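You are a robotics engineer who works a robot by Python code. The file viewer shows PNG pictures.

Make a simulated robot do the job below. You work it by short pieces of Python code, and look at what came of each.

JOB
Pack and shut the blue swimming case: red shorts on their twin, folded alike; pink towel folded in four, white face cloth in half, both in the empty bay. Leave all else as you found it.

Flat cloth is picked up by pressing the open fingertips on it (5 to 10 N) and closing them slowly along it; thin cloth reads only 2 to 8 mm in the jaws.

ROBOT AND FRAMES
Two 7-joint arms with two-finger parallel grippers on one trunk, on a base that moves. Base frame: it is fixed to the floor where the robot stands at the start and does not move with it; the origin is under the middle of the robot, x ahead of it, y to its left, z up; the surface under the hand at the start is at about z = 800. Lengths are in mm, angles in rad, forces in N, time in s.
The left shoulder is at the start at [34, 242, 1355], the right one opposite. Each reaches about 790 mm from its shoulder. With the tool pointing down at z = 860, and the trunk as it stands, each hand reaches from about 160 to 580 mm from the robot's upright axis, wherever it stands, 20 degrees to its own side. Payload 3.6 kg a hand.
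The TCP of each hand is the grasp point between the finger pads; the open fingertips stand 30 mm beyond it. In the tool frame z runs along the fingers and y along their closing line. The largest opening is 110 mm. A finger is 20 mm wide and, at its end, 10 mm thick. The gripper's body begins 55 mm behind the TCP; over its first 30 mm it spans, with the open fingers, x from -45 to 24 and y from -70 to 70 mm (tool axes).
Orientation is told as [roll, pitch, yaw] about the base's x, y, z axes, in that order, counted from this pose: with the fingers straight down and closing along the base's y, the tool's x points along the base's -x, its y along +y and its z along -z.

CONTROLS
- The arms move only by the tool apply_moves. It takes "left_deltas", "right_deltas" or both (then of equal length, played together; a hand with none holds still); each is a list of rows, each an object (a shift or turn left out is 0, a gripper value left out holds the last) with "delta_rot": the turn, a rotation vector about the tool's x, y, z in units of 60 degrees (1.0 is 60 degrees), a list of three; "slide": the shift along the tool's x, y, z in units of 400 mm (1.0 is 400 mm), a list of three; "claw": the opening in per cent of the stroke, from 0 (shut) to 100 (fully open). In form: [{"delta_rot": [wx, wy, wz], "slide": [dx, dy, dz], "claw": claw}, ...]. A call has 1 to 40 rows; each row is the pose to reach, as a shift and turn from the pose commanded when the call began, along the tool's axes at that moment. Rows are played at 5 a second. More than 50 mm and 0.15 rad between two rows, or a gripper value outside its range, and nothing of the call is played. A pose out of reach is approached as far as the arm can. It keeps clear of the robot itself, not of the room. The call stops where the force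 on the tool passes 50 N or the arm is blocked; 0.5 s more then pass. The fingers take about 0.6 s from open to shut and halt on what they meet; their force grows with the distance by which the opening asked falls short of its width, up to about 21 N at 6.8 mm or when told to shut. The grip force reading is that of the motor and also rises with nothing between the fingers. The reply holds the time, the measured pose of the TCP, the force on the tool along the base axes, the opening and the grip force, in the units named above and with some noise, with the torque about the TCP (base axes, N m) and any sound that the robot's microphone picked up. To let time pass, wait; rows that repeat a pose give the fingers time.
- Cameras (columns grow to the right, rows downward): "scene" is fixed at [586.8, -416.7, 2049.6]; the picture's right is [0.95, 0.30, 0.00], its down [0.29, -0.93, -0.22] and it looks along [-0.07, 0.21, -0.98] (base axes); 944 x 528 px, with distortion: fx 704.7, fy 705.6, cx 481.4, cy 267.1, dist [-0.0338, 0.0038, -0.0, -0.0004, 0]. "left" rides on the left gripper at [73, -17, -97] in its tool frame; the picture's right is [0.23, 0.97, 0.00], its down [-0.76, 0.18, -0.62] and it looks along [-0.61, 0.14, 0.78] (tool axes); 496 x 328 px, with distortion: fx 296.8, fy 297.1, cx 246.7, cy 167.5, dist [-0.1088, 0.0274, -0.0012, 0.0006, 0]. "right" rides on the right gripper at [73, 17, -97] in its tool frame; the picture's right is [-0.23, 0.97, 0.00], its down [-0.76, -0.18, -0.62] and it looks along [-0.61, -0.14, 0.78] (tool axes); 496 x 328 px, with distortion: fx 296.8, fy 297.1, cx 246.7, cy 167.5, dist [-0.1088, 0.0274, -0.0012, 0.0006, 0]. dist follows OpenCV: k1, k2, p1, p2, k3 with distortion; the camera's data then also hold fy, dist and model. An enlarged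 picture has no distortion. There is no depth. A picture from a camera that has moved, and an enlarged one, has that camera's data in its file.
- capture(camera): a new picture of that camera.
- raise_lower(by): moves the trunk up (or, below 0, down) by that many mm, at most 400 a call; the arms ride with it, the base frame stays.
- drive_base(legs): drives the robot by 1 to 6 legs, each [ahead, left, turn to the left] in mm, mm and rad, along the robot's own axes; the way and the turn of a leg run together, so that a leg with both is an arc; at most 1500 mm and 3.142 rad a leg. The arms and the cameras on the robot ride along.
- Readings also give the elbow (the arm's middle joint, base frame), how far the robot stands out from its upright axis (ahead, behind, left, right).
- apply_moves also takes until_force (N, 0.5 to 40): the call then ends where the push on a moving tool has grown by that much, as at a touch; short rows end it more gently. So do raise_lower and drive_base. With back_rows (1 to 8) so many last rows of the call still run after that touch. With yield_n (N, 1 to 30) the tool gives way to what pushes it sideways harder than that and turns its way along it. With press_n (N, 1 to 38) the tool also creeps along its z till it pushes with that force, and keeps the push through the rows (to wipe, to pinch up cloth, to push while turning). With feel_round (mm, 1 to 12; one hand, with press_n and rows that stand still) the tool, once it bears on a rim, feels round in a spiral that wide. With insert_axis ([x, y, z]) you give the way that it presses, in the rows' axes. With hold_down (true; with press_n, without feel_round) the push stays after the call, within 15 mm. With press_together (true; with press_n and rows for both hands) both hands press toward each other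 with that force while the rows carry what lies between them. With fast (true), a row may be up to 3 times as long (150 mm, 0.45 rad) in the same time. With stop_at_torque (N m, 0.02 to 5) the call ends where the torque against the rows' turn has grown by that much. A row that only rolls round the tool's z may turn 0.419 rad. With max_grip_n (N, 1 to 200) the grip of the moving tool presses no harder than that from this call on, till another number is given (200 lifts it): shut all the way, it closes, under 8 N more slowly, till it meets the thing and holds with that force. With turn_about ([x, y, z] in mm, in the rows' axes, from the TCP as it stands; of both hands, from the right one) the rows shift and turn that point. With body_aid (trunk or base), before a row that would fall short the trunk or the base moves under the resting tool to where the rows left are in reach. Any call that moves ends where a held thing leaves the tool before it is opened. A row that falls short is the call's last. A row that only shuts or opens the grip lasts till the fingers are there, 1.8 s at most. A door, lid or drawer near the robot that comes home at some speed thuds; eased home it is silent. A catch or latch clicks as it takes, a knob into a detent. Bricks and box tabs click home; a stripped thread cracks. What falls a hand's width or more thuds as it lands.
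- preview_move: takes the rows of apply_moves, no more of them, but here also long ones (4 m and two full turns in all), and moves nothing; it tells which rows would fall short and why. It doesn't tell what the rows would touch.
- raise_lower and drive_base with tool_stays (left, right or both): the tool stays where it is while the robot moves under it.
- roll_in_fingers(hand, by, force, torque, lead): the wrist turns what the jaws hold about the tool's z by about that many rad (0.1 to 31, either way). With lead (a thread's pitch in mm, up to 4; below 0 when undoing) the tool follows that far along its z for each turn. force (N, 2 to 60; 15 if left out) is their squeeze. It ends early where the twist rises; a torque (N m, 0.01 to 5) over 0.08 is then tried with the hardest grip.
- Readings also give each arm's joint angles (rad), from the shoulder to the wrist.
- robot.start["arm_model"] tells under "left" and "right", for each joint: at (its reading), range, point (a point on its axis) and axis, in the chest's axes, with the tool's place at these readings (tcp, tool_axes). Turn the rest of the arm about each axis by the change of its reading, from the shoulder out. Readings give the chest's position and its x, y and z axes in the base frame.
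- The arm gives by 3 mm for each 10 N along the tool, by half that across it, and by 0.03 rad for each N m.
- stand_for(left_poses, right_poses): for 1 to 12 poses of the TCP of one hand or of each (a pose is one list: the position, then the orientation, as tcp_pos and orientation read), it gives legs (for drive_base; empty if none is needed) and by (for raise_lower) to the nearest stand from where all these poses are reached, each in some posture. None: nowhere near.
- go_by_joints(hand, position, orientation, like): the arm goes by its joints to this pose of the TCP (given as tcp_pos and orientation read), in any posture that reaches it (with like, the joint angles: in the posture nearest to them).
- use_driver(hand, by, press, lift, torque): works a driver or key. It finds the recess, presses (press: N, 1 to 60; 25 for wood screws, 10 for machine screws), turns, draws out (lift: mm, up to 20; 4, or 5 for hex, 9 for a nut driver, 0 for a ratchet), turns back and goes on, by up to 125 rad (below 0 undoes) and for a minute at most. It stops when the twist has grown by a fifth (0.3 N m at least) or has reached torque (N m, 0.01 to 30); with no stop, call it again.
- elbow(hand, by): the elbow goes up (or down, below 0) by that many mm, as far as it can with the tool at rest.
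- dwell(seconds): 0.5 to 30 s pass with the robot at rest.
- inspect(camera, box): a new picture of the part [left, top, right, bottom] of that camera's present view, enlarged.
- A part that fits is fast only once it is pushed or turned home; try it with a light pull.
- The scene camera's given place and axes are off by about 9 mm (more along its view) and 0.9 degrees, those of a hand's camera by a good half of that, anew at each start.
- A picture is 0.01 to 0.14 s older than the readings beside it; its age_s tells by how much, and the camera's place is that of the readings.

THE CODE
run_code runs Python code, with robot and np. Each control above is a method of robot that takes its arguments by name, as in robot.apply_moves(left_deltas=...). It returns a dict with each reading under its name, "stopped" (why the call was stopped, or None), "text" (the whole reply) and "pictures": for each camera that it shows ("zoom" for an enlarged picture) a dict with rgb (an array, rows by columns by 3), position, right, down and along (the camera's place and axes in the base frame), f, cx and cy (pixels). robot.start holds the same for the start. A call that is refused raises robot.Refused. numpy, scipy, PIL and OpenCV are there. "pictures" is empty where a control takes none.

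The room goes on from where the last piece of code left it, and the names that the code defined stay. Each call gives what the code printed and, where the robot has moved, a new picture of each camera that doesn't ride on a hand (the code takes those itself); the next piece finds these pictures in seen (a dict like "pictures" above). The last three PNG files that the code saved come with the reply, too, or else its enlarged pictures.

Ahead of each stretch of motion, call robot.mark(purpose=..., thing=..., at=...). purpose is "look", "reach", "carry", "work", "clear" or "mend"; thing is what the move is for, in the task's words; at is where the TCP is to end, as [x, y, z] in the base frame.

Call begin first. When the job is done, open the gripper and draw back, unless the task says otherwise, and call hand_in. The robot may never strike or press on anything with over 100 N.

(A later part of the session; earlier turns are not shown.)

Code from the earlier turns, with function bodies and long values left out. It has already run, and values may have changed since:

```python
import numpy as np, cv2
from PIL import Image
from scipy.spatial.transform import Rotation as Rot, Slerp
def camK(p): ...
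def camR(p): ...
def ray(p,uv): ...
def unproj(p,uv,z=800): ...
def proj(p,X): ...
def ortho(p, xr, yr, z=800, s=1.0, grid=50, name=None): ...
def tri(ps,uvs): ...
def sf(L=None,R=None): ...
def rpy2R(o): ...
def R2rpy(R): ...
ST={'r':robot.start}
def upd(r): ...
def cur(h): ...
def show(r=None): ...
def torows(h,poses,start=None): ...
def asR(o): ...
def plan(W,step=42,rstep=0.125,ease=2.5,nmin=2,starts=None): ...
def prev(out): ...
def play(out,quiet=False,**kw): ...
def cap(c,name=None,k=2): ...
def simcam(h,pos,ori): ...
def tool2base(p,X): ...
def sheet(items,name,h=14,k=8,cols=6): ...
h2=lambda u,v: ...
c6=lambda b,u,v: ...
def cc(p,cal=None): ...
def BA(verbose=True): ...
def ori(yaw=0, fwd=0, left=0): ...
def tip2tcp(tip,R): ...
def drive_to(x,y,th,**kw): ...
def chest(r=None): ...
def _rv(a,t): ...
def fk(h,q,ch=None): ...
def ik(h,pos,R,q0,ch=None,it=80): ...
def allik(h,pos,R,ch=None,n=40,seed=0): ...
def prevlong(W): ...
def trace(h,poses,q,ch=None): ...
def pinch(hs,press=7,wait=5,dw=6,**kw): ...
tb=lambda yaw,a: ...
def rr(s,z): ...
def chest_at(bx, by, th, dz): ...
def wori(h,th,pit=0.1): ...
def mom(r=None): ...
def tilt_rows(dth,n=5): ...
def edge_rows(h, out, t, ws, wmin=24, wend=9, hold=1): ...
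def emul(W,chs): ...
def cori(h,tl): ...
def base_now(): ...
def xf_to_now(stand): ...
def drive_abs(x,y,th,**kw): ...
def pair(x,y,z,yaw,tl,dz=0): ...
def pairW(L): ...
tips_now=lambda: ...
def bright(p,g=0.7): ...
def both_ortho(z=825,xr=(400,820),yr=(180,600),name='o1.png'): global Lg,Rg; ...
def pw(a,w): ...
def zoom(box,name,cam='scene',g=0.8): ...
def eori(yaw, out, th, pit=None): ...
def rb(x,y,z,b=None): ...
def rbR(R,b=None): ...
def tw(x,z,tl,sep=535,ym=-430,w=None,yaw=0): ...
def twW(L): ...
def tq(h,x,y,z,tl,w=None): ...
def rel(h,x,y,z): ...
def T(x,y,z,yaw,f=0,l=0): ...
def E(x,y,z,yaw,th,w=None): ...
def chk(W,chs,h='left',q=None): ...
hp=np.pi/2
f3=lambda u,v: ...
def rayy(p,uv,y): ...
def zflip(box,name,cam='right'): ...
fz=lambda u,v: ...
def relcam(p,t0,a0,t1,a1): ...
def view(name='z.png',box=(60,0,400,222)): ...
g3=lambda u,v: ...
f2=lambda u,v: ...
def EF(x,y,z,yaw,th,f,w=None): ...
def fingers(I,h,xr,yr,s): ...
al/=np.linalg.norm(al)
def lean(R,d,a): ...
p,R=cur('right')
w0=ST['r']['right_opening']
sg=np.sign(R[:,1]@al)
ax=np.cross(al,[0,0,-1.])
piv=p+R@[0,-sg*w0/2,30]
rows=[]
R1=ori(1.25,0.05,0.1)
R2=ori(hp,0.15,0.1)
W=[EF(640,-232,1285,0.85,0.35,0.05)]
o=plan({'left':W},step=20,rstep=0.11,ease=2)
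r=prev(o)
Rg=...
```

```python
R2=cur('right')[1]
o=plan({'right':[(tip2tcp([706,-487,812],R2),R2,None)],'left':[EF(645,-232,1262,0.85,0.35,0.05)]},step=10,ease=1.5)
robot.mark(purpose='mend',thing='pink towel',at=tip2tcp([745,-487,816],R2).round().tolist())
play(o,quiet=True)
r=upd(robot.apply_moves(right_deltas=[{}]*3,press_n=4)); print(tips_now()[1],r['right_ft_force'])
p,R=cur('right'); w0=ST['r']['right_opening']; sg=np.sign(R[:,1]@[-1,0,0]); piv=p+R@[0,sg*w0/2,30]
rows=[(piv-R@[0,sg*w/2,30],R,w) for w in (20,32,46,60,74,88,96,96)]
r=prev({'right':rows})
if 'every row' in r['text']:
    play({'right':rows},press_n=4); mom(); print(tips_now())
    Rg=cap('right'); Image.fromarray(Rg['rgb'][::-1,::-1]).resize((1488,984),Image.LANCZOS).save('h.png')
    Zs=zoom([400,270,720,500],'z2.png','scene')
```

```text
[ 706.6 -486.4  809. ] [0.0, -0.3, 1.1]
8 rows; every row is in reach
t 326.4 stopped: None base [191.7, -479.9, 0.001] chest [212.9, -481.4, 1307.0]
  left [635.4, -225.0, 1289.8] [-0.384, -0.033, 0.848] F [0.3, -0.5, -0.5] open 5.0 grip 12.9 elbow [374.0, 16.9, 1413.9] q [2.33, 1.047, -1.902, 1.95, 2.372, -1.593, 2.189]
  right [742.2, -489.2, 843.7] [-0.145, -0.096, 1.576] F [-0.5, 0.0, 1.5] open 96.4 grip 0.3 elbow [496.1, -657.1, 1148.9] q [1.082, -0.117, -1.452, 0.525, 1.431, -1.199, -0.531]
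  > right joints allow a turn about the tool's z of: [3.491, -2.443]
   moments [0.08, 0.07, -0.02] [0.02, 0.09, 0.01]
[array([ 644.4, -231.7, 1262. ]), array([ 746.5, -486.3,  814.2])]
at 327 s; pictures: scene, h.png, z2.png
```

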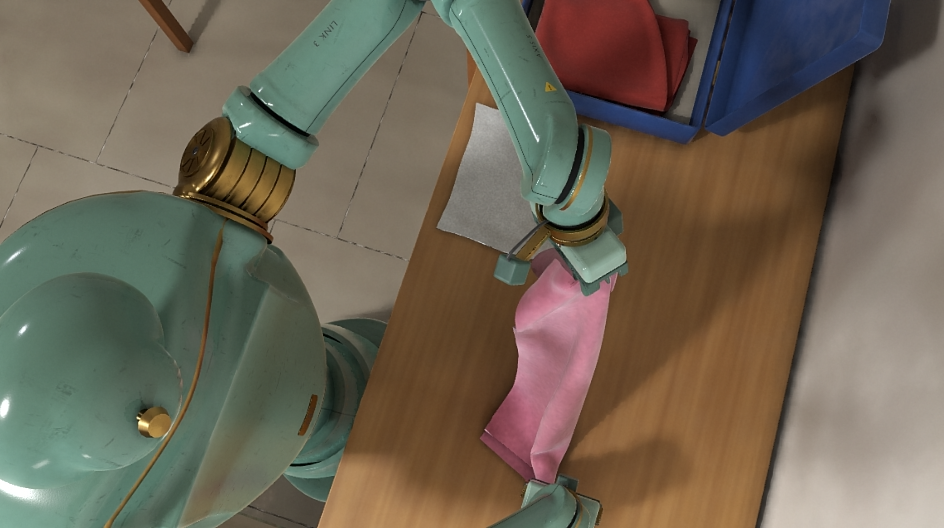

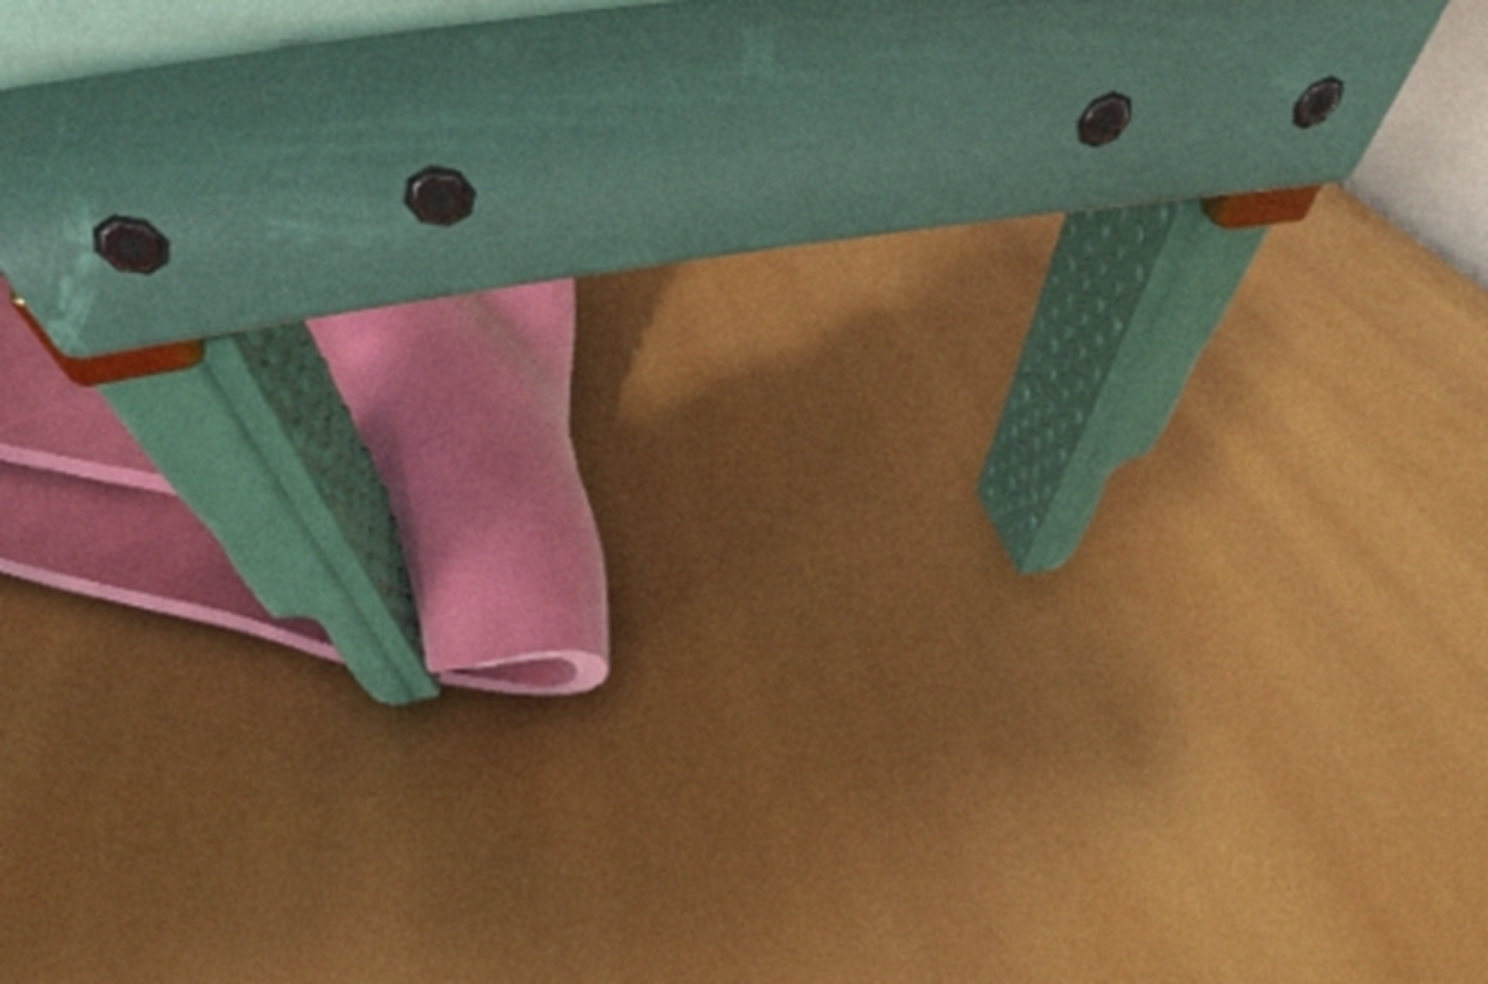

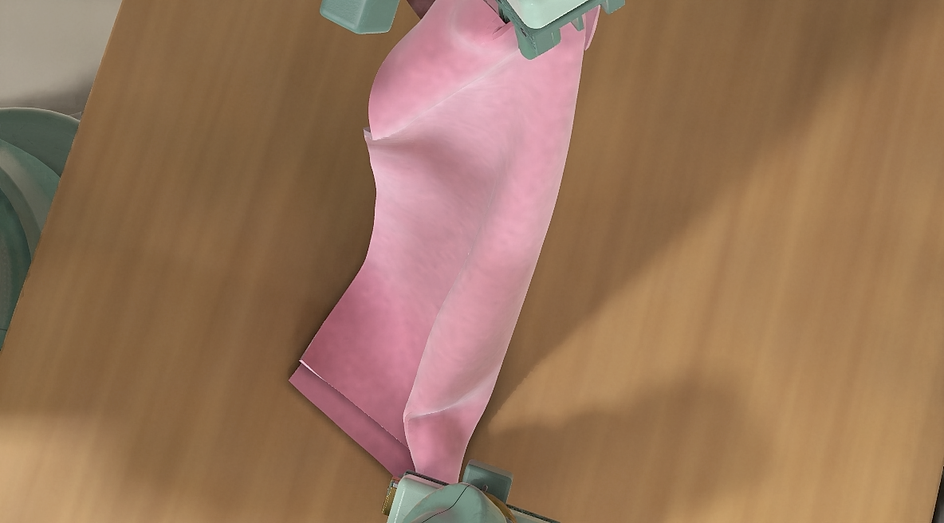

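```python
robot.mark(purpose='mend',thing='pink towel',at=[590,-425,880])
o=plan({'left':[EF(650,-285,1200,0.1,0.1,0.03)]},step=24,rstep=0.12,ease=2)
r=prev(o)
if 'every row' in r['text']:
    play(o,quiet=True)
    Rf=eori(hp-0.25,np.array([-0.97,0.25,0]),0.09)
    o=plan({'right':[(tip2tcp([735,-500,850],cur('right')[1]),cur('right')[1],96),(tip2tcp([640,-490,885],Rf),Rf,60)]},step=35,ease=2)
    r=prev(o)
    if 'every row' in r['text']:
        play(o); print(tips_now())
        Rg=cap('right'); Image.fromarray(Rg['rgb'][::-1,::-1]).resize((1488,984),Image.LANCZOS).save('h.png')
        Zs=zoom([430,330,650,480],'z2.png','scene')
        xr,yr=(520,780),(-520,-300)
        a=fingers(ortho(bright(cc(Rg)),xr,yr,z=807,s=4,grid=20),'right',xr,yr,4)
        b=fingers(ortho(cc(Zs),xr,yr,z=807,s=4,grid=20),'right',xr,yr,4)
        Image.fromarray(np.hstack([np.array(a),np.array(b)])).save('o1.png')
```

```text
8 rows; every row is in reach
6 rows; every row is in reach
t 330.7 stopped: None base [191.7, -479.9, 0.001] chest [213.0, -481.4, 1307.1]
  left [649.3, -282.0, 1229.6] [-0.106, -0.035, 0.103] F [0.5, -0.3, -0.3] open 5.2 grip 12.6 elbow [451.9, -43.0, 1409.9] q [2.105, 0.766, -1.843, 1.777, 2.473, -1.754, 1.6]
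  right [637.3, -488.9, 914.0] [-0.1, 0.0, 1.321] F [-0.1, -0.6, 0.0] open 60.5 grip 0.1 elbow [510.0, -746.9, 1162.1] q [1.152, 0.171, -1.574, 1.401, 1.527, -1.689, 0.478]
  > right joints allow a turn about the tool's z of: [2.443, -3.491]
[array([ 650.7, -285. , 1199.8]), array([ 640.2, -489.6,  884.1])]
at 331 s; pictures: scene, h.png, z2.png, o1.png
```

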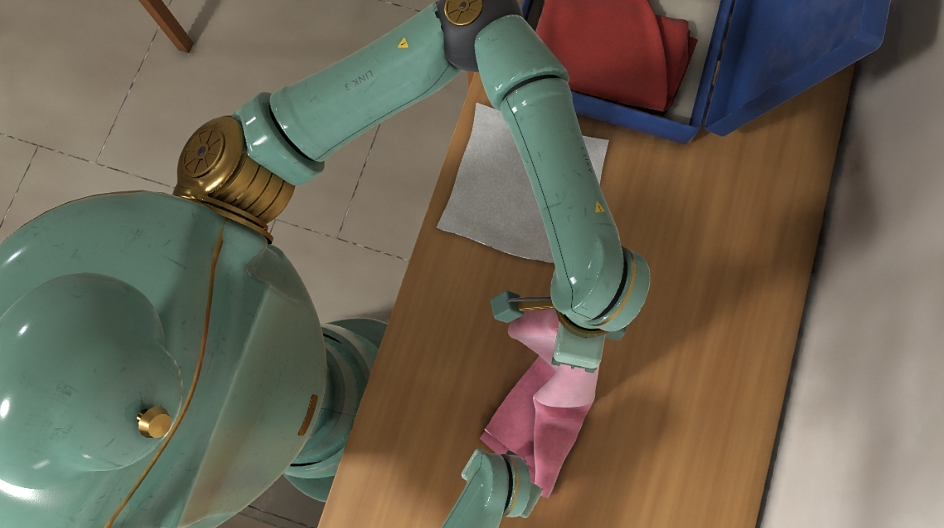

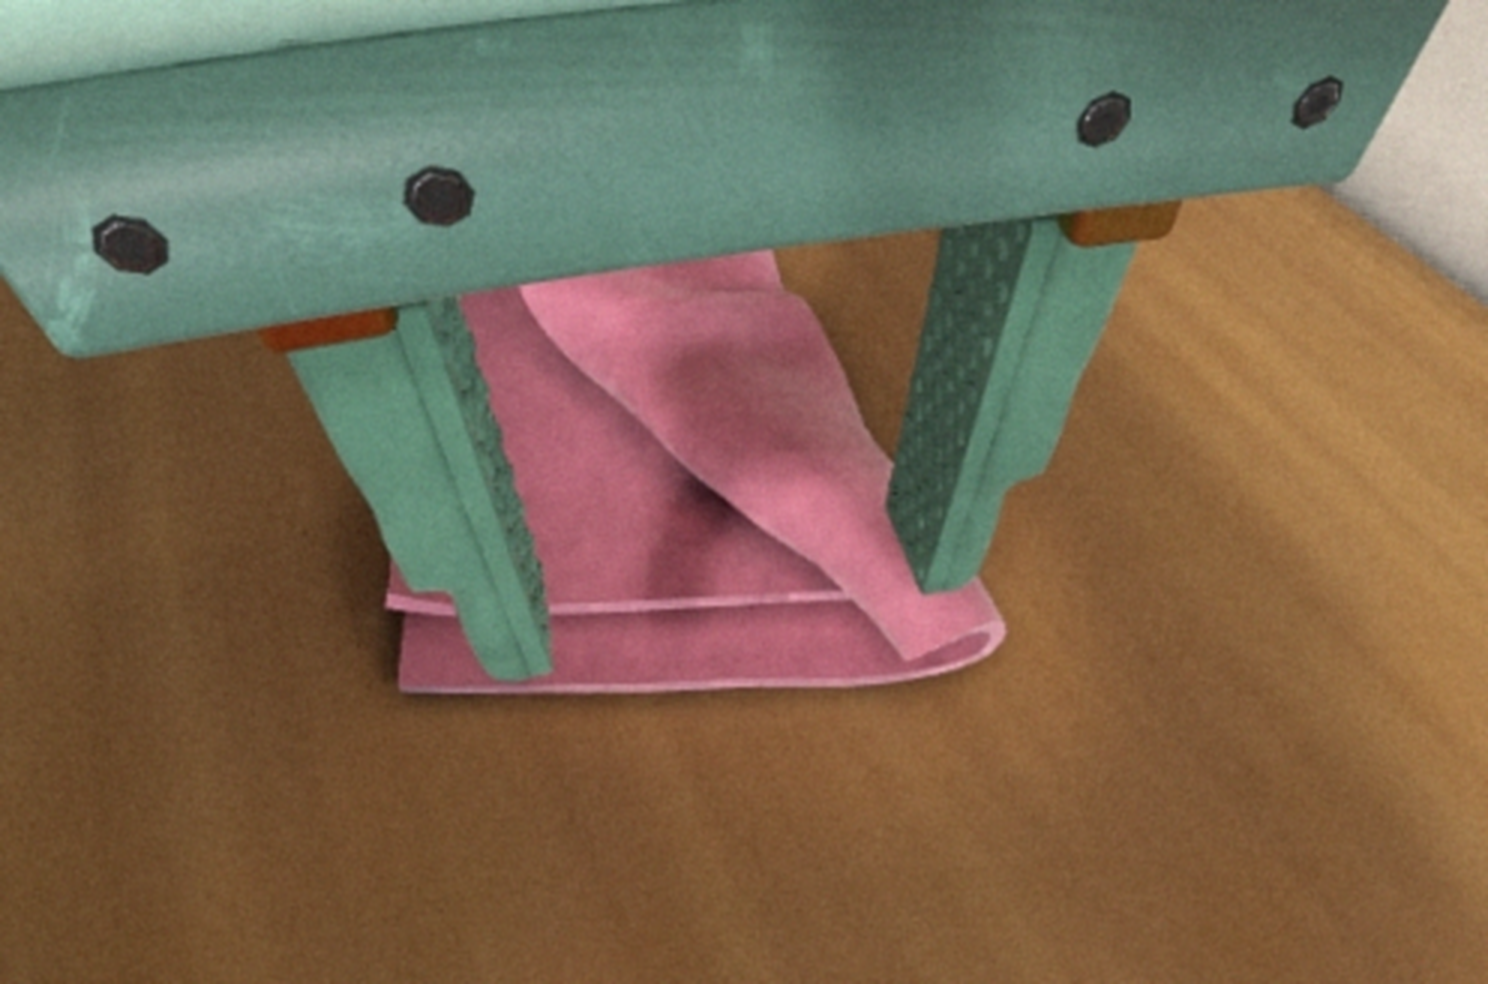

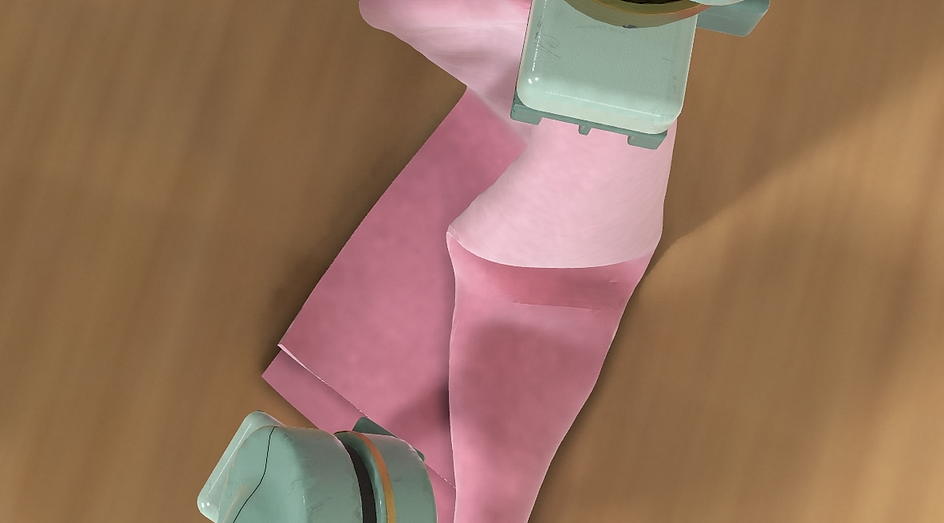

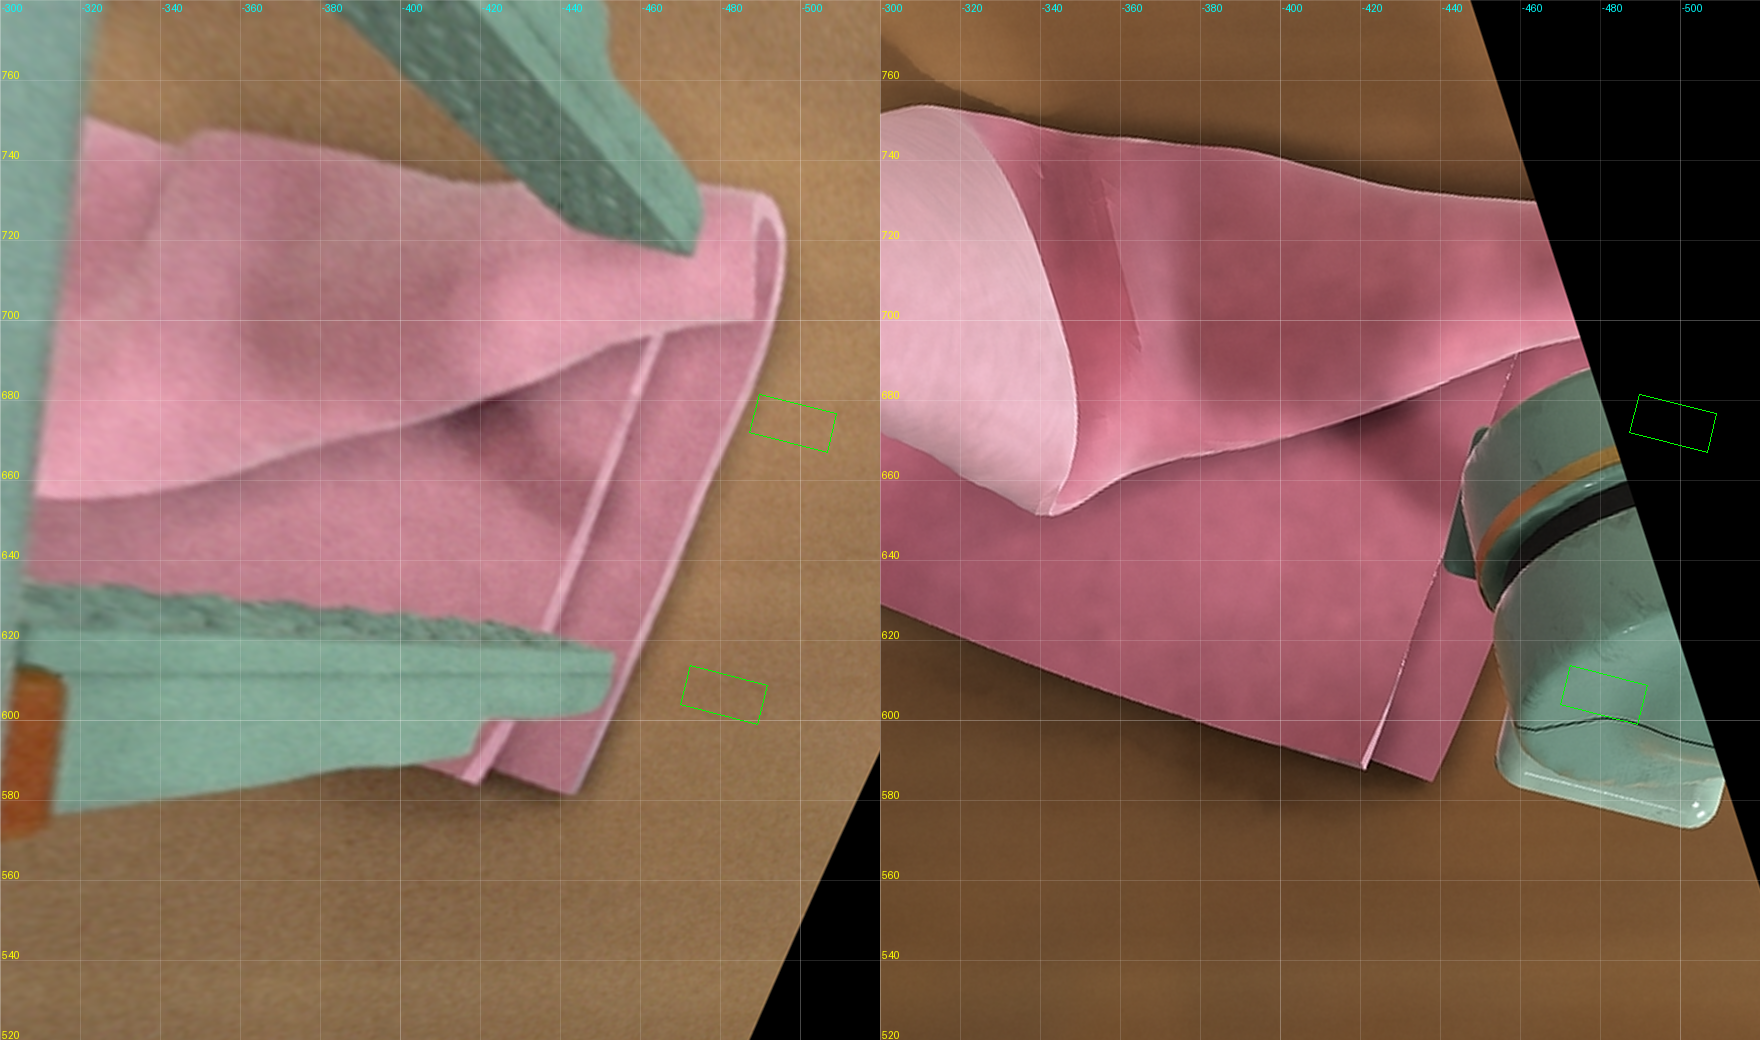

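```python
oR=np.array([-0.944,0.33,0]); inn=np.array([0.33,0.944,0])
Rf=lean(eori(hp-0.336,oR,0.088),inn,0.06)
c0=np.array([593,-397,0.])-oR*18
robot.mark(purpose='mend',thing='pink towel',at=tip2tcp([c0[0],c0[1],806],Rf).round().tolist())
o=plan({'right':[(tip2tcp([c0[0]+2,c0[1]-10,842],Rf),Rf,58),(tip2tcp([c0[0],c0[1],809],Rf),Rf,58)]},step=24,ease=2.5)
r=prev(o)
if 'every row' in r['text']:
    play(o,quiet=True)
    r=upd(robot.apply_moves(right_deltas=[{}]*5,press_n=7.5)); show(); mom(); print(tips_now())
    Rg=cap('right'); Image.fromarray(Rg['rgb'][::-1,::-1]).resize((1488,984),Image.LANCZOS).save('h.png')
```

```text
7 rows; every row is in reach
t 334.4 stopped: None base [191.7, -479.9, 0.001] chest [212.4, -481.6, 1307.2]
  left [649.1, -282.0, 1230.2] [-0.106, -0.035, 0.103] F [0.5, 0.0, -0.4] open 5.2 grip 13.0 elbow [451.9, -43.0, 1409.9] q [2.105, 0.766, -1.843, 1.775, 2.473, -1.754, 1.6]
  right [607.1, -403.8, 835.4] [-0.089, -0.056, 1.237] F [-2.3, -1.9, 6.9] open 57.5 grip 0.0 elbow [477.0, -658.2, 1120.8] q [0.988, -0.115, -1.614, 1.026, 1.316, -1.461, 0.459]
  > right joints allow a turn about the tool's z of: [2.618, -3.491]
   moments [-0.01, 0.06, 0.05] [-0.1, -0.01, 0.02]
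[array([ 650.5, -285. , 1200.4]), array([ 610.2, -403.1,  805.6])]
at 334 s; pictures: scene, h.png
```

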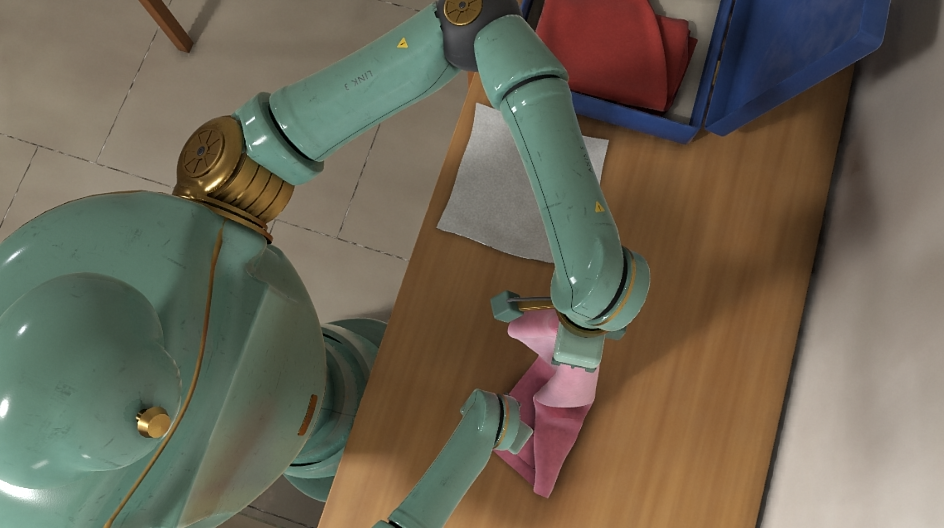

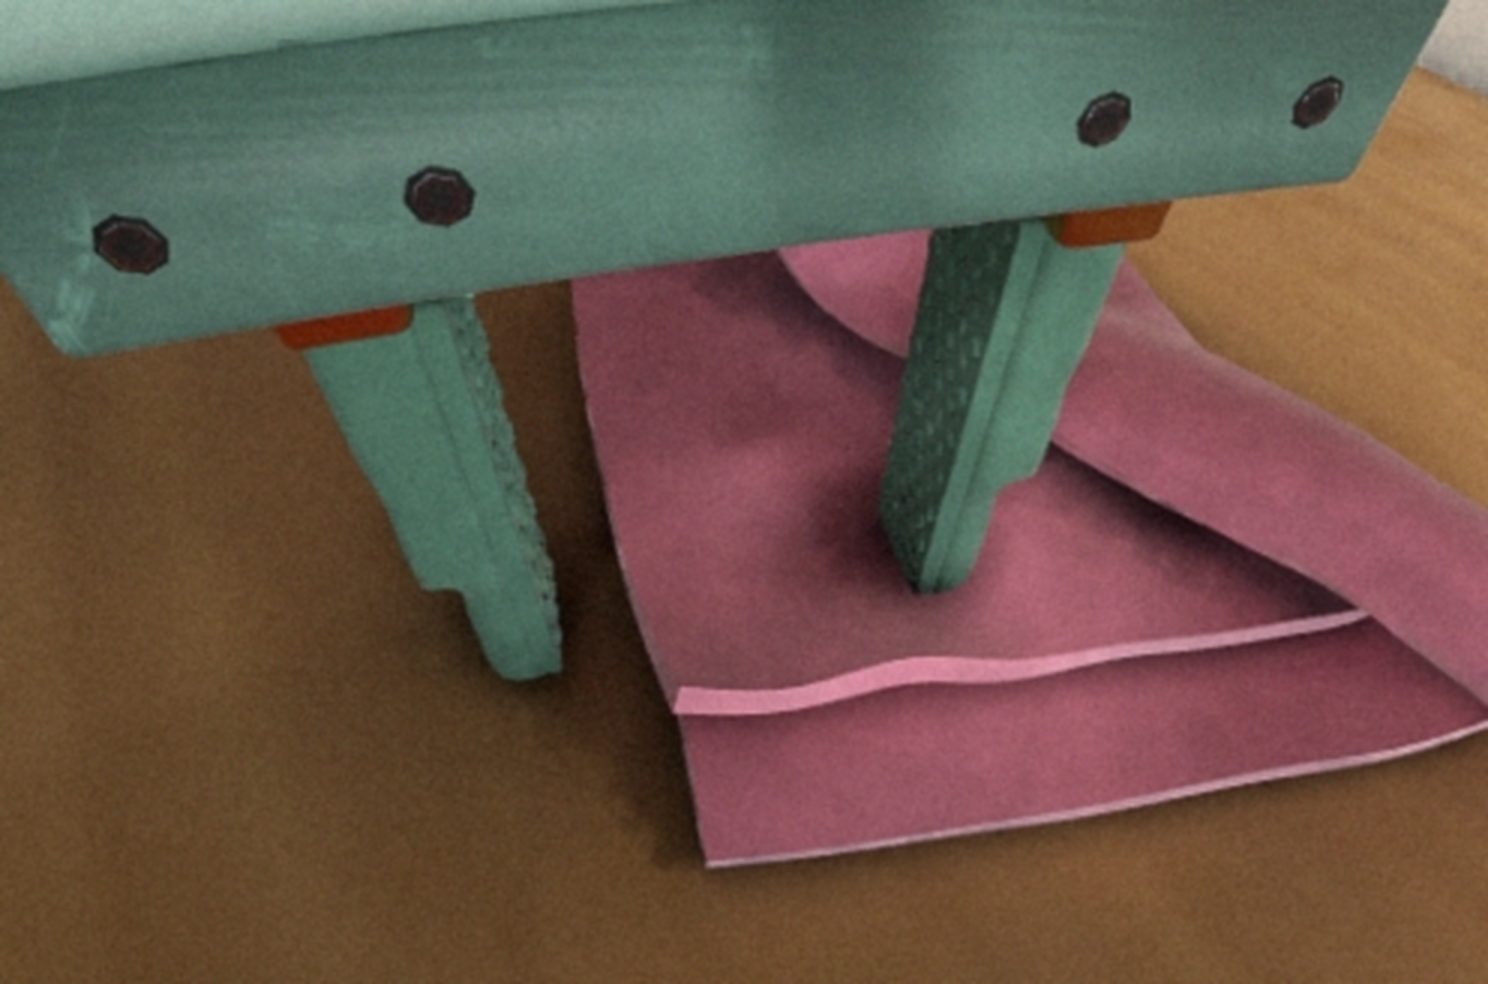

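```python
rows=edge_rows('right',oR,6.0,[52,46,40,34,28,22,16,10,4,0,0],wmin=26,wend=11)
r=play({'right':rows},press_n=7.5); mom(); print(tips_now())
Rg=cap('right'); Image.fromarray(Rg['rgb'][::-1,::-1]).resize((1488,984),Image.LANCZOS).save('h.png')
```

```text
t 336.8 stopped: None base [191.7, -479.9, 0.001] chest [212.3, -481.4, 1307.1]
  left [649.0, -281.9, 1230.3] [-0.106, -0.036, 0.103] F [0.5, -0.2, -0.3] open 5.2 grip 13.3 elbow [451.9, -43.0, 1409.9] q [2.105, 0.766, -1.843, 1.775, 2.473, -1.754, 1.6]
  right [626.5, -410.5, 837.3] [-0.159, -0.061, 1.243] F [-1.7, -0.3, 7.2] open 8.6 grip 20.4 elbow [480.0, -658.0, 1124.1] q [1.002, -0.113, -1.625, 1.005, 1.255, -1.438, 0.456]
  > right joints allow a turn about the tool's z of: [2.793, -3.491]
   moments [0.02, 0.07, 0.05] [-0.01, -0.08, 0.02]
[array([ 650.4, -284.9, 1200.5]), array([ 631.6, -410.3,  807.7])]
at 337 s; pictures: scene, h.png
```

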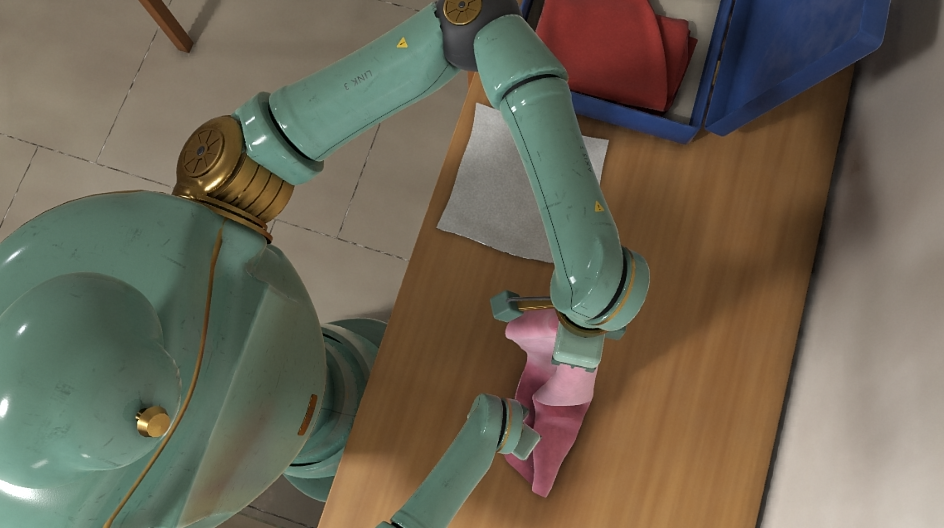

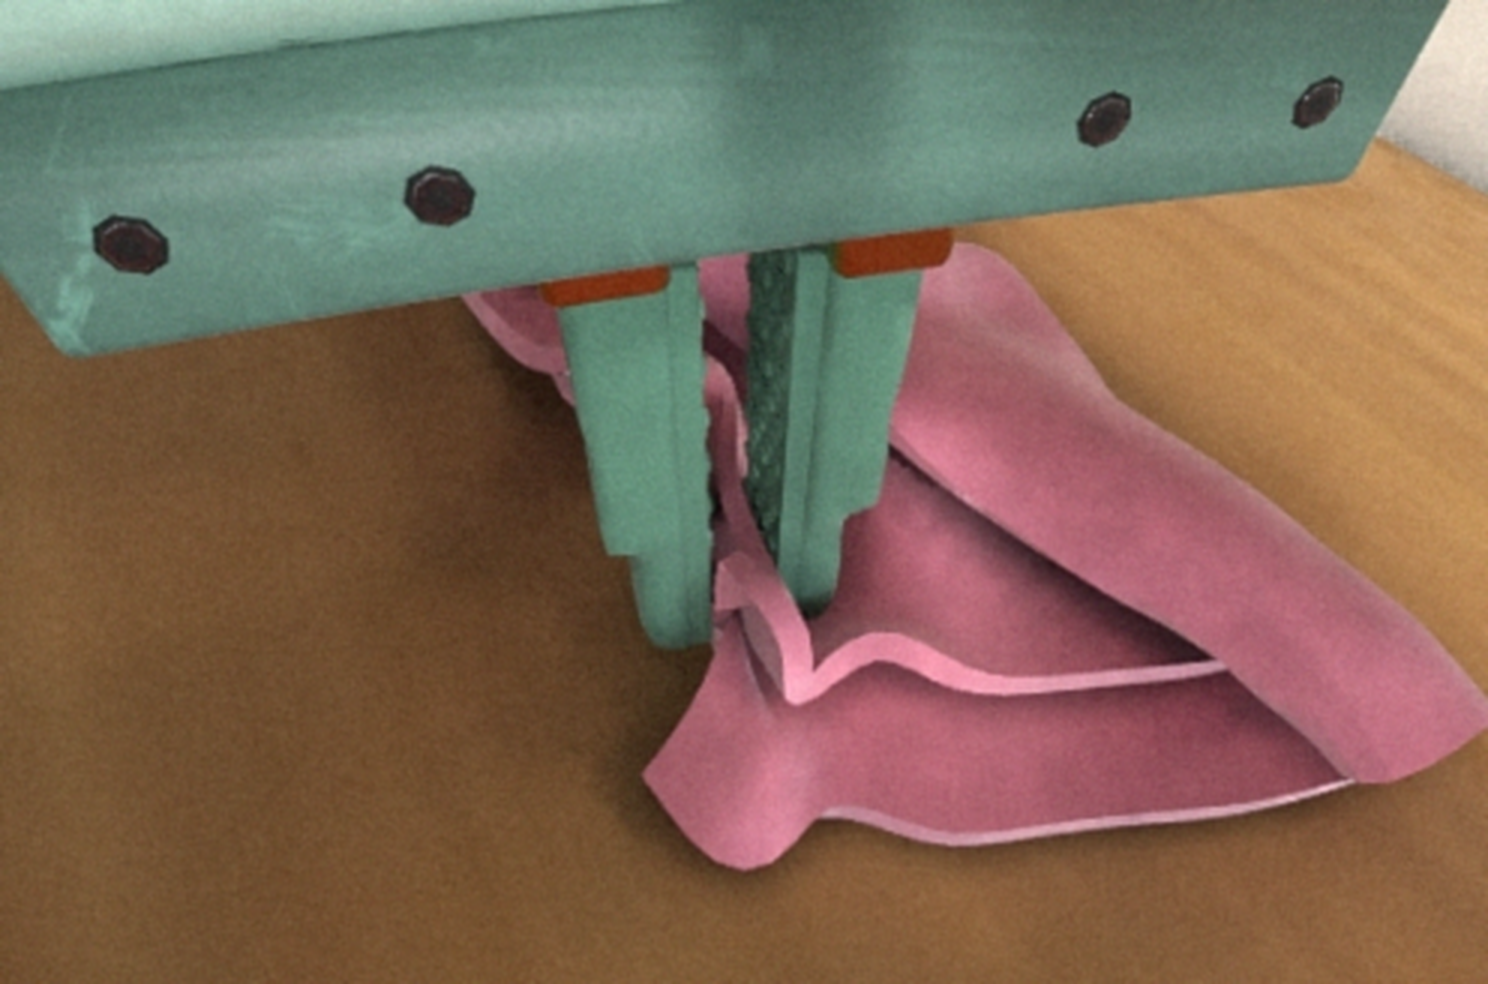

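```python
RA=ori(hp,0.1,0.1)
WR=[(tip2tcp([645,-440,900],ori(1.4,0.12,0.08)),ori(1.4,0.12,0.08),None),(tip2tcp([690,-475,1010],RA),RA,None)]
WL=[EF(665,-170,1190,0.05,0.12,0.03),EF(690,0,1130,0,0.2,0.03)]
robot.mark(purpose='mend',thing='pink towel',at=WR[-1][0].round().tolist())
o=plan({'left':WL,'right':WR},step=26,ease=3)
r=prev(o)
if 'every row' in r['text']:
    play(o); print(tips_now())
    Rg=cap('right'); Lg=cap('left')
    Image.fromarray(np.hstack([Lg['rgb'],Rg['rgb'][::-1,::-1]])).resize((1984,656),Image.LANCZOS).save('h.png')
    Zs=zoom([380,120,820,528],'z2.png','scene')
```

```text
14 rows; every row is in reach
t 340.1 stopped: None base [191.7, -479.9, 0.001] chest [213.3, -481.3, 1307.1]
  left [689.9, 6.0, 1158.8] [-0.197, -0.032, -0.004] F [0.5, -0.9, -0.5] open 5.2 grip 13.1 elbow [395.0, 27.0, 1333.0] q [1.822, 1.105, -1.737, 1.157, 2.456, -1.908, 0.654]
  right [687.6, -477.7, 1036.4] [-0.103, -0.1, 1.569] F [-0.3, 0.5, -0.4] open 6.3 grip 14.6 elbow [533.0, -753.0, 1219.0] q [1.333, 0.19, -1.407, 1.403, 1.77, -1.801, 0.183]
  > left joints allow a turn about the tool's z of: [3.84, -2.618]
  > right joints allow a turn about the tool's z of: [3.316, -3.142]
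[array([ 690.8,    0.1, 1129.4]), array([ 690.7, -474.7, 1006.7])]
at 341 s; pictures: scene, h.png, z2.png
```

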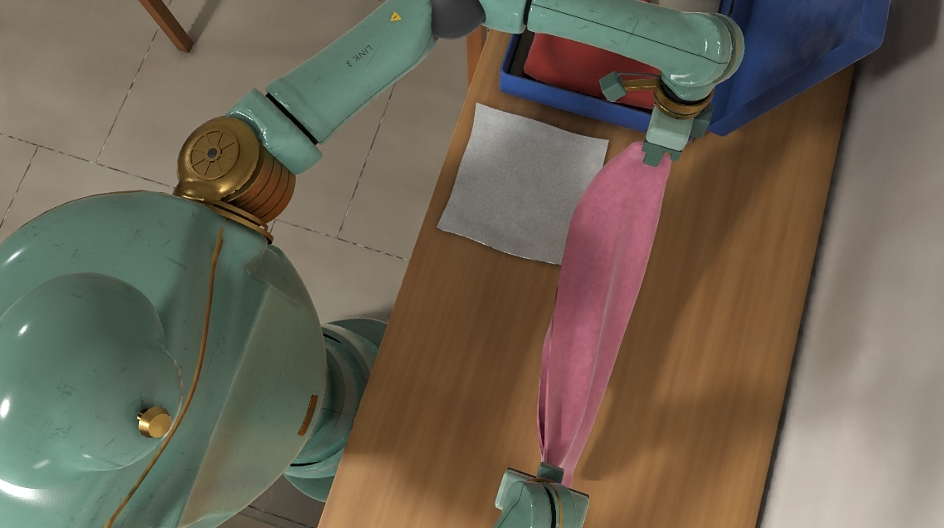

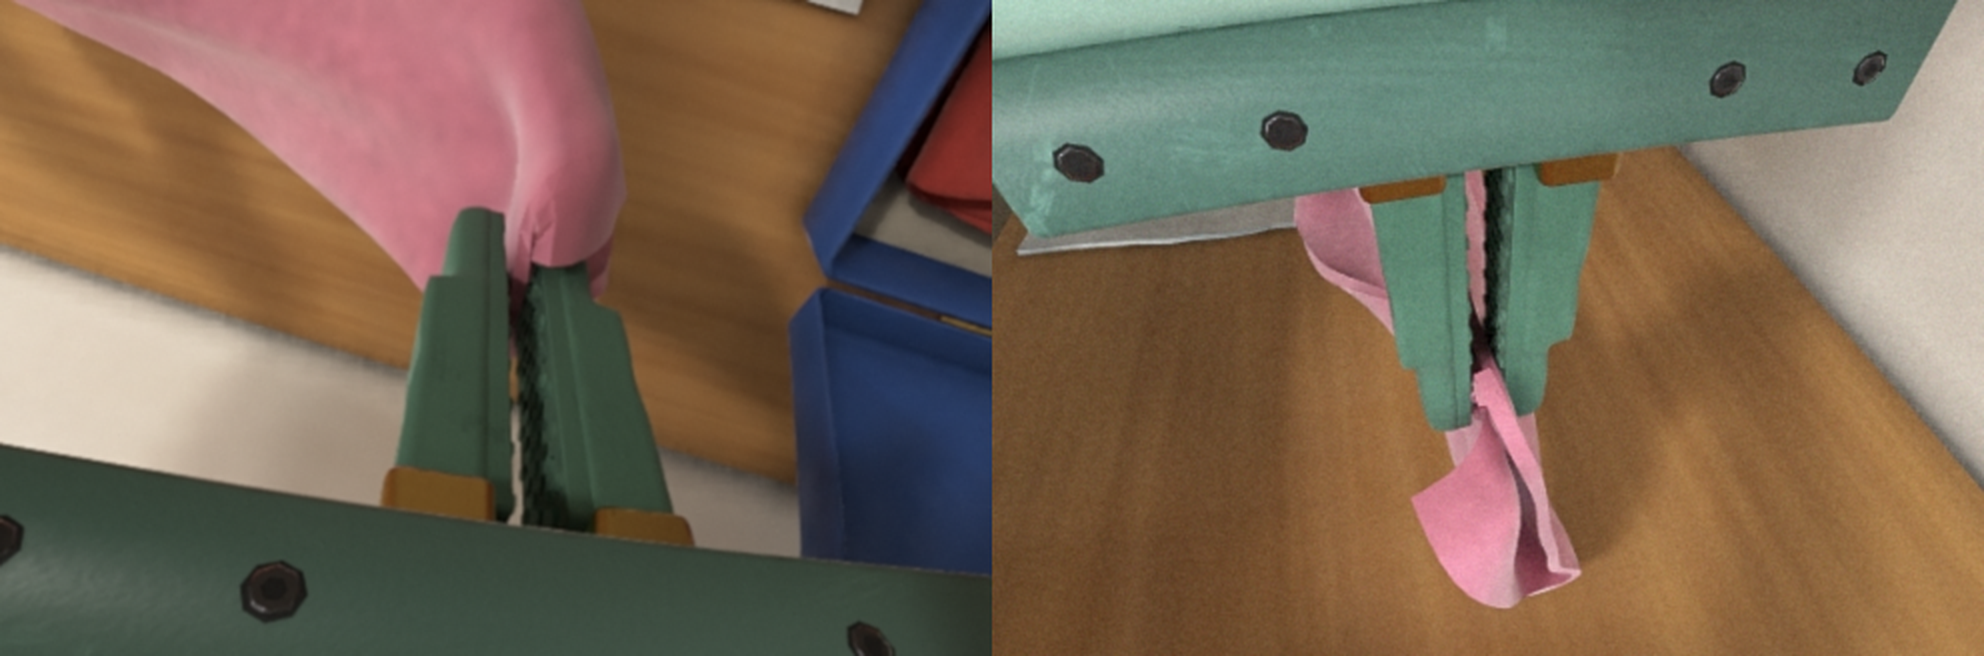

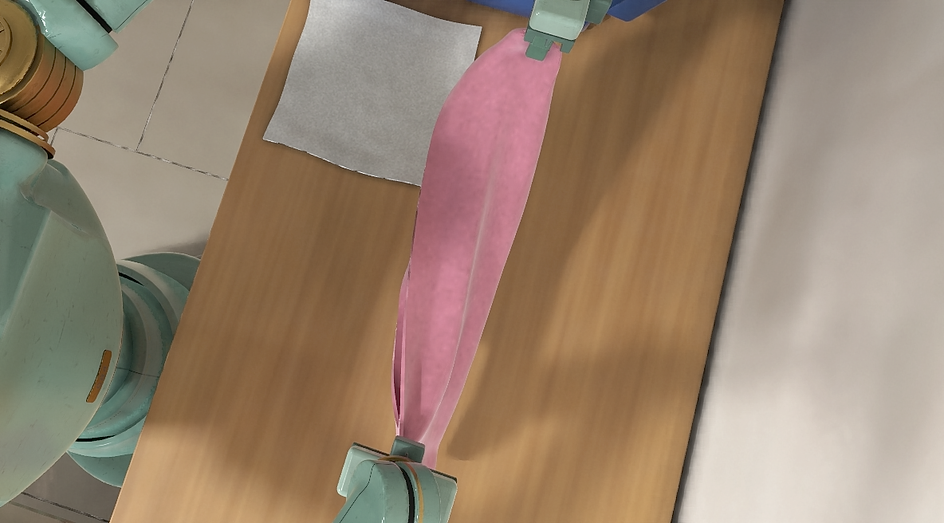

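```python
RB=ori(hp,0.08,0.05)
WR=[(tip2tcp([672,-478,955],RA),RA,None),(tip2tcp([600,-480,902],RB),RB,None),(tip2tcp([528,-482,862],RB),RB,None),(tip2tcp([520,-482,836],RB),RB,None)]
WL=[EF(680,-5,1085,0,0.2,0.03),EF(630,-15,1050,0,0.2,0.02),EF(577,-38,1032,0,0.2,0),EF(569,-130,1060,0,0.12,0)]
robot.mark(purpose='work',thing='pink towel',at=WR[-1][0].round().tolist())
o=plan({'left':WL,'right':WR},step=18,ease=2.5)
r=prev(o)
if 'every row' in r['text']:
    play(o); print(tips_now())
    Rg=cap('right'); Lg=cap('left')
    Image.fromarray(np.hstack([Lg['rgb'],Rg['rgb'][::-1,::-1]])).resize((1984,656),Image.LANCZOS).save('h.png')
    Zs=zoom([320,220,720,528],'z2.png','scene')
```

```text
20 rows; every row is in reach
t 345.9 stopped: None base [191.7, -479.9, 0.001] chest [213.1, -481.3, 1306.2]
  left [568.6, -127.1, 1090.9] [-0.126, 0.002, 0.002] F [0.3, 0.0, -0.3] open 5.2 grip 12.8 elbow [330.9, 57.2, 1315.0] q [1.808, 1.335, -1.855, 2.04, 2.149, -1.642, 1.176]
  right [517.0, -485.1, 866.6] [-0.075, -0.045, 1.573] F [0.0, 0.2, -0.1] open 6.3 grip 14.8 elbow [476.9, -775.9, 1115.2] q [0.977, 0.265, -1.676, 1.738, 1.316, -1.655, 0.499]
  > left joints allow a turn about the tool's z of: [4.189, -1.92]
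  > right joints allow a turn about the tool's z of: [2.967, -3.665]
[array([ 568.5, -130.9, 1061.1]), array([ 519.2, -483.7,  836.7])]
at 347 s; pictures: scene, h.png, z2.png
```

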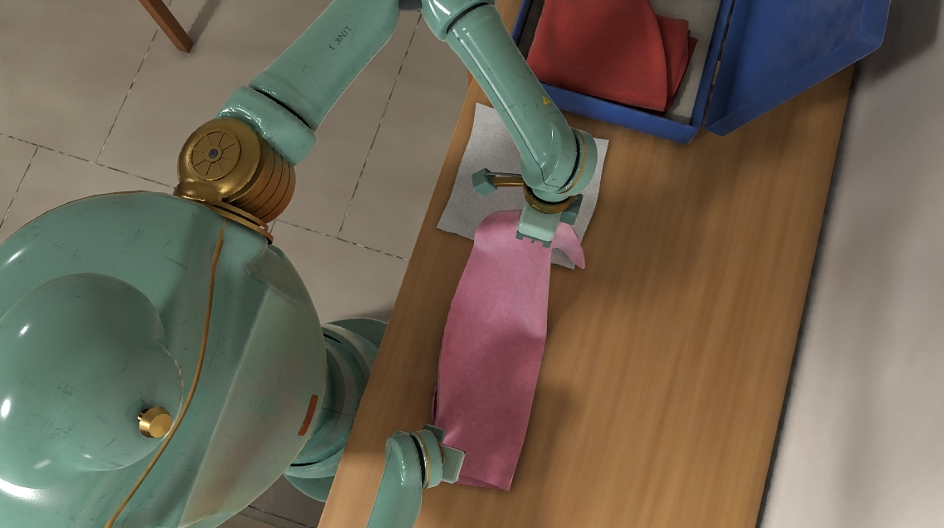

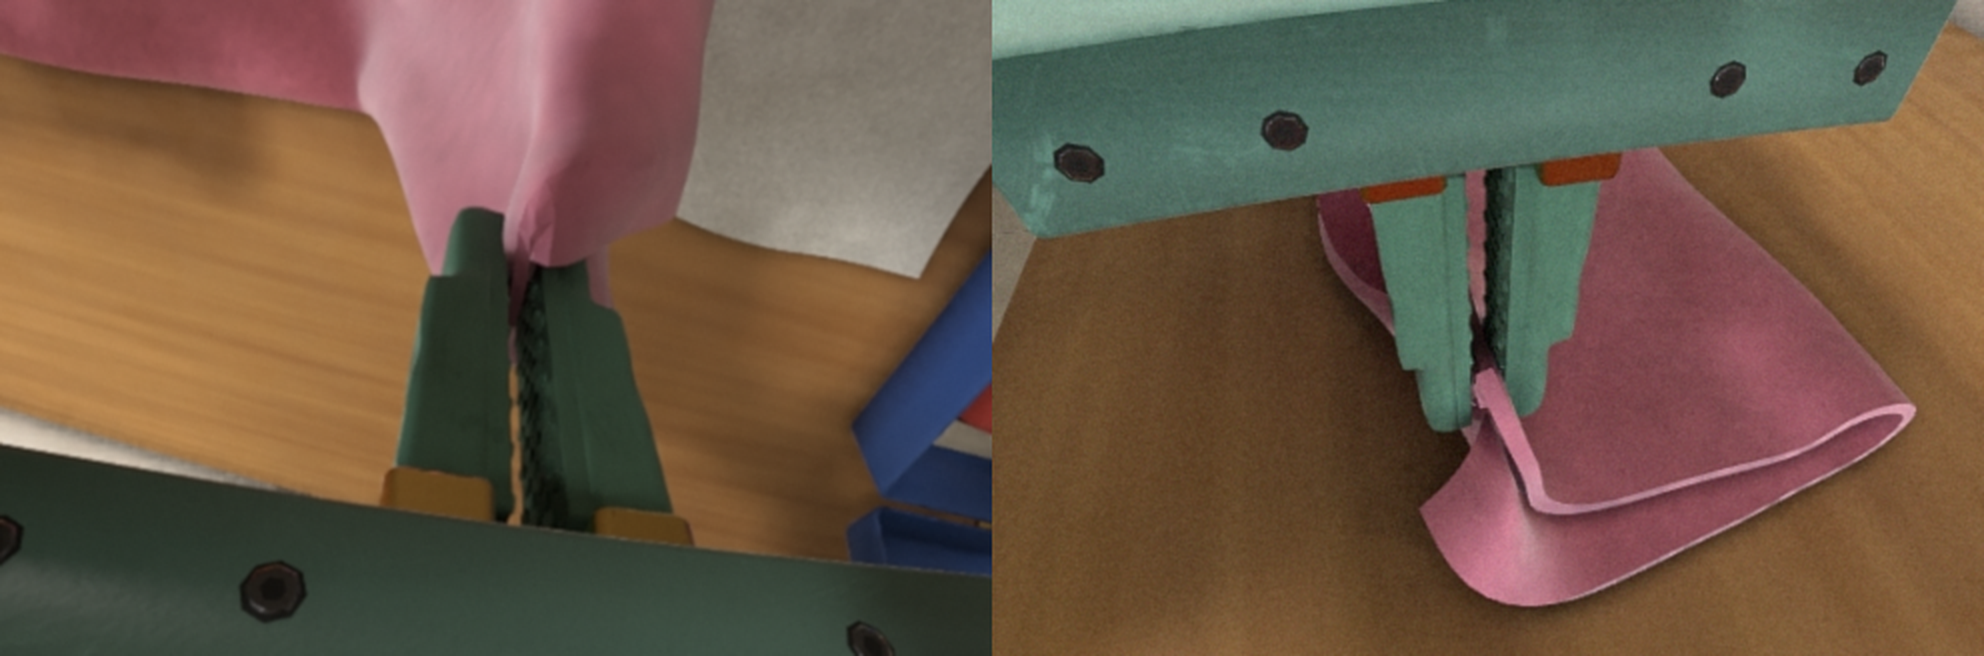

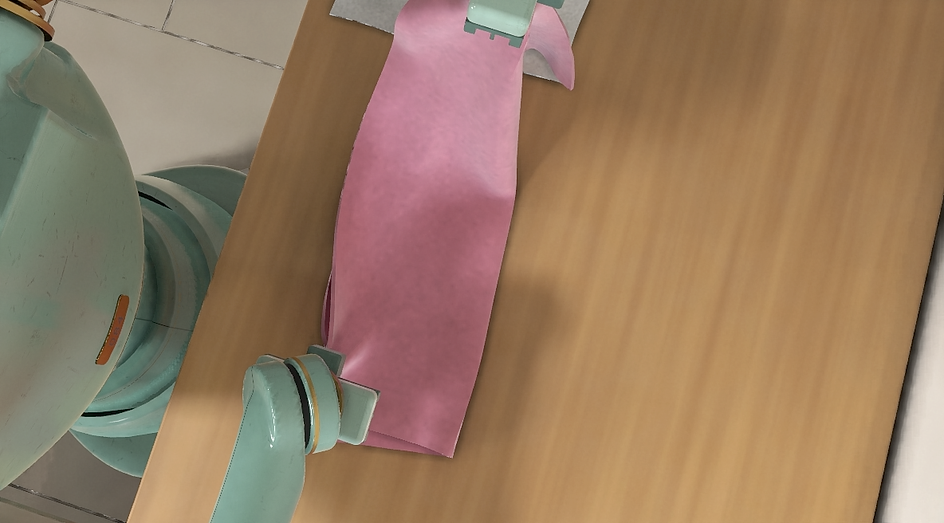

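```python
robot.mark(purpose='clear',thing='pink towel',at=[520,-700,1000])
o=plan({'right':[(tip2tcp([516,-483,814],RB),RB,None)],'left':[EF(568,-195,1072,0,0.08,0)]},step=18,ease=2)
play(o,quiet=True)
p,R=cur('right'); w0=ST['r']['right_opening']; sg=np.sign(R[:,1]@[1,0,0]); piv=p+R@[0,sg*w0/2,30]
rows=[(piv-R@[0,sg*w/2,30],R,w) for w in (14,24,36,48,60,66)]
play({'right':rows},quiet=True)
Rg=cap('right'); Image.fromarray(Rg['rgb'][::-1,::-1]).resize((992,656),Image.LANCZOS).save('h.png')
Rv=ori(hp,0.08,0.25)
p,R=cur('right')
o=plan({'right':[(p+[0,-8,40],R,None),([520,-700,1010],Rv,90)]},step=40,ease=2.5)
r=prev(o)
if 'every row' in r['text']:
    play(o); print(tips_now())
    Zv=view('z.png',(120,20,420,219))
    Zs=zoom([320,220,720,528],'z2.png','scene')
    ortho(cc(Zs),(420,720),(-560,-140),z=806,s=3,grid=20,name='o1.png')
```

```text
10 rows; every row is in reach
t 353.6 stopped: None base [191.7, -479.9, 0.001] chest [213.2, -481.5, 1306.2]
  left [568.6, -192.7, 1101.9] [-0.075, 0.002, 0.002] F [0.3, -0.1, -0.4] open 5.2 grip 12.6 elbow [378.1, 36.9, 1327.0] q [1.831, 1.168, -1.85, 2.131, 2.133, -1.663, 1.445]
  right [521.7, -700.3, 1009.8] [-0.08, -0.25, 1.588] F [-0.2, 0.0, 0.5] open 90.1 grip 0.0 elbow [367.1, -998.0, 1234.1] q [1.11, 1.162, -1.417, 2.311, 1.637, -1.429, -0.019]
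  > right joints allow a turn about the tool's z of: [2.967, -2.967]
[array([ 568.5, -194.9, 1072. ]), array([ 524. , -692.9,  980.8])]
at 354 s; pictures: scene, z.png, z2.png, o1.png
```

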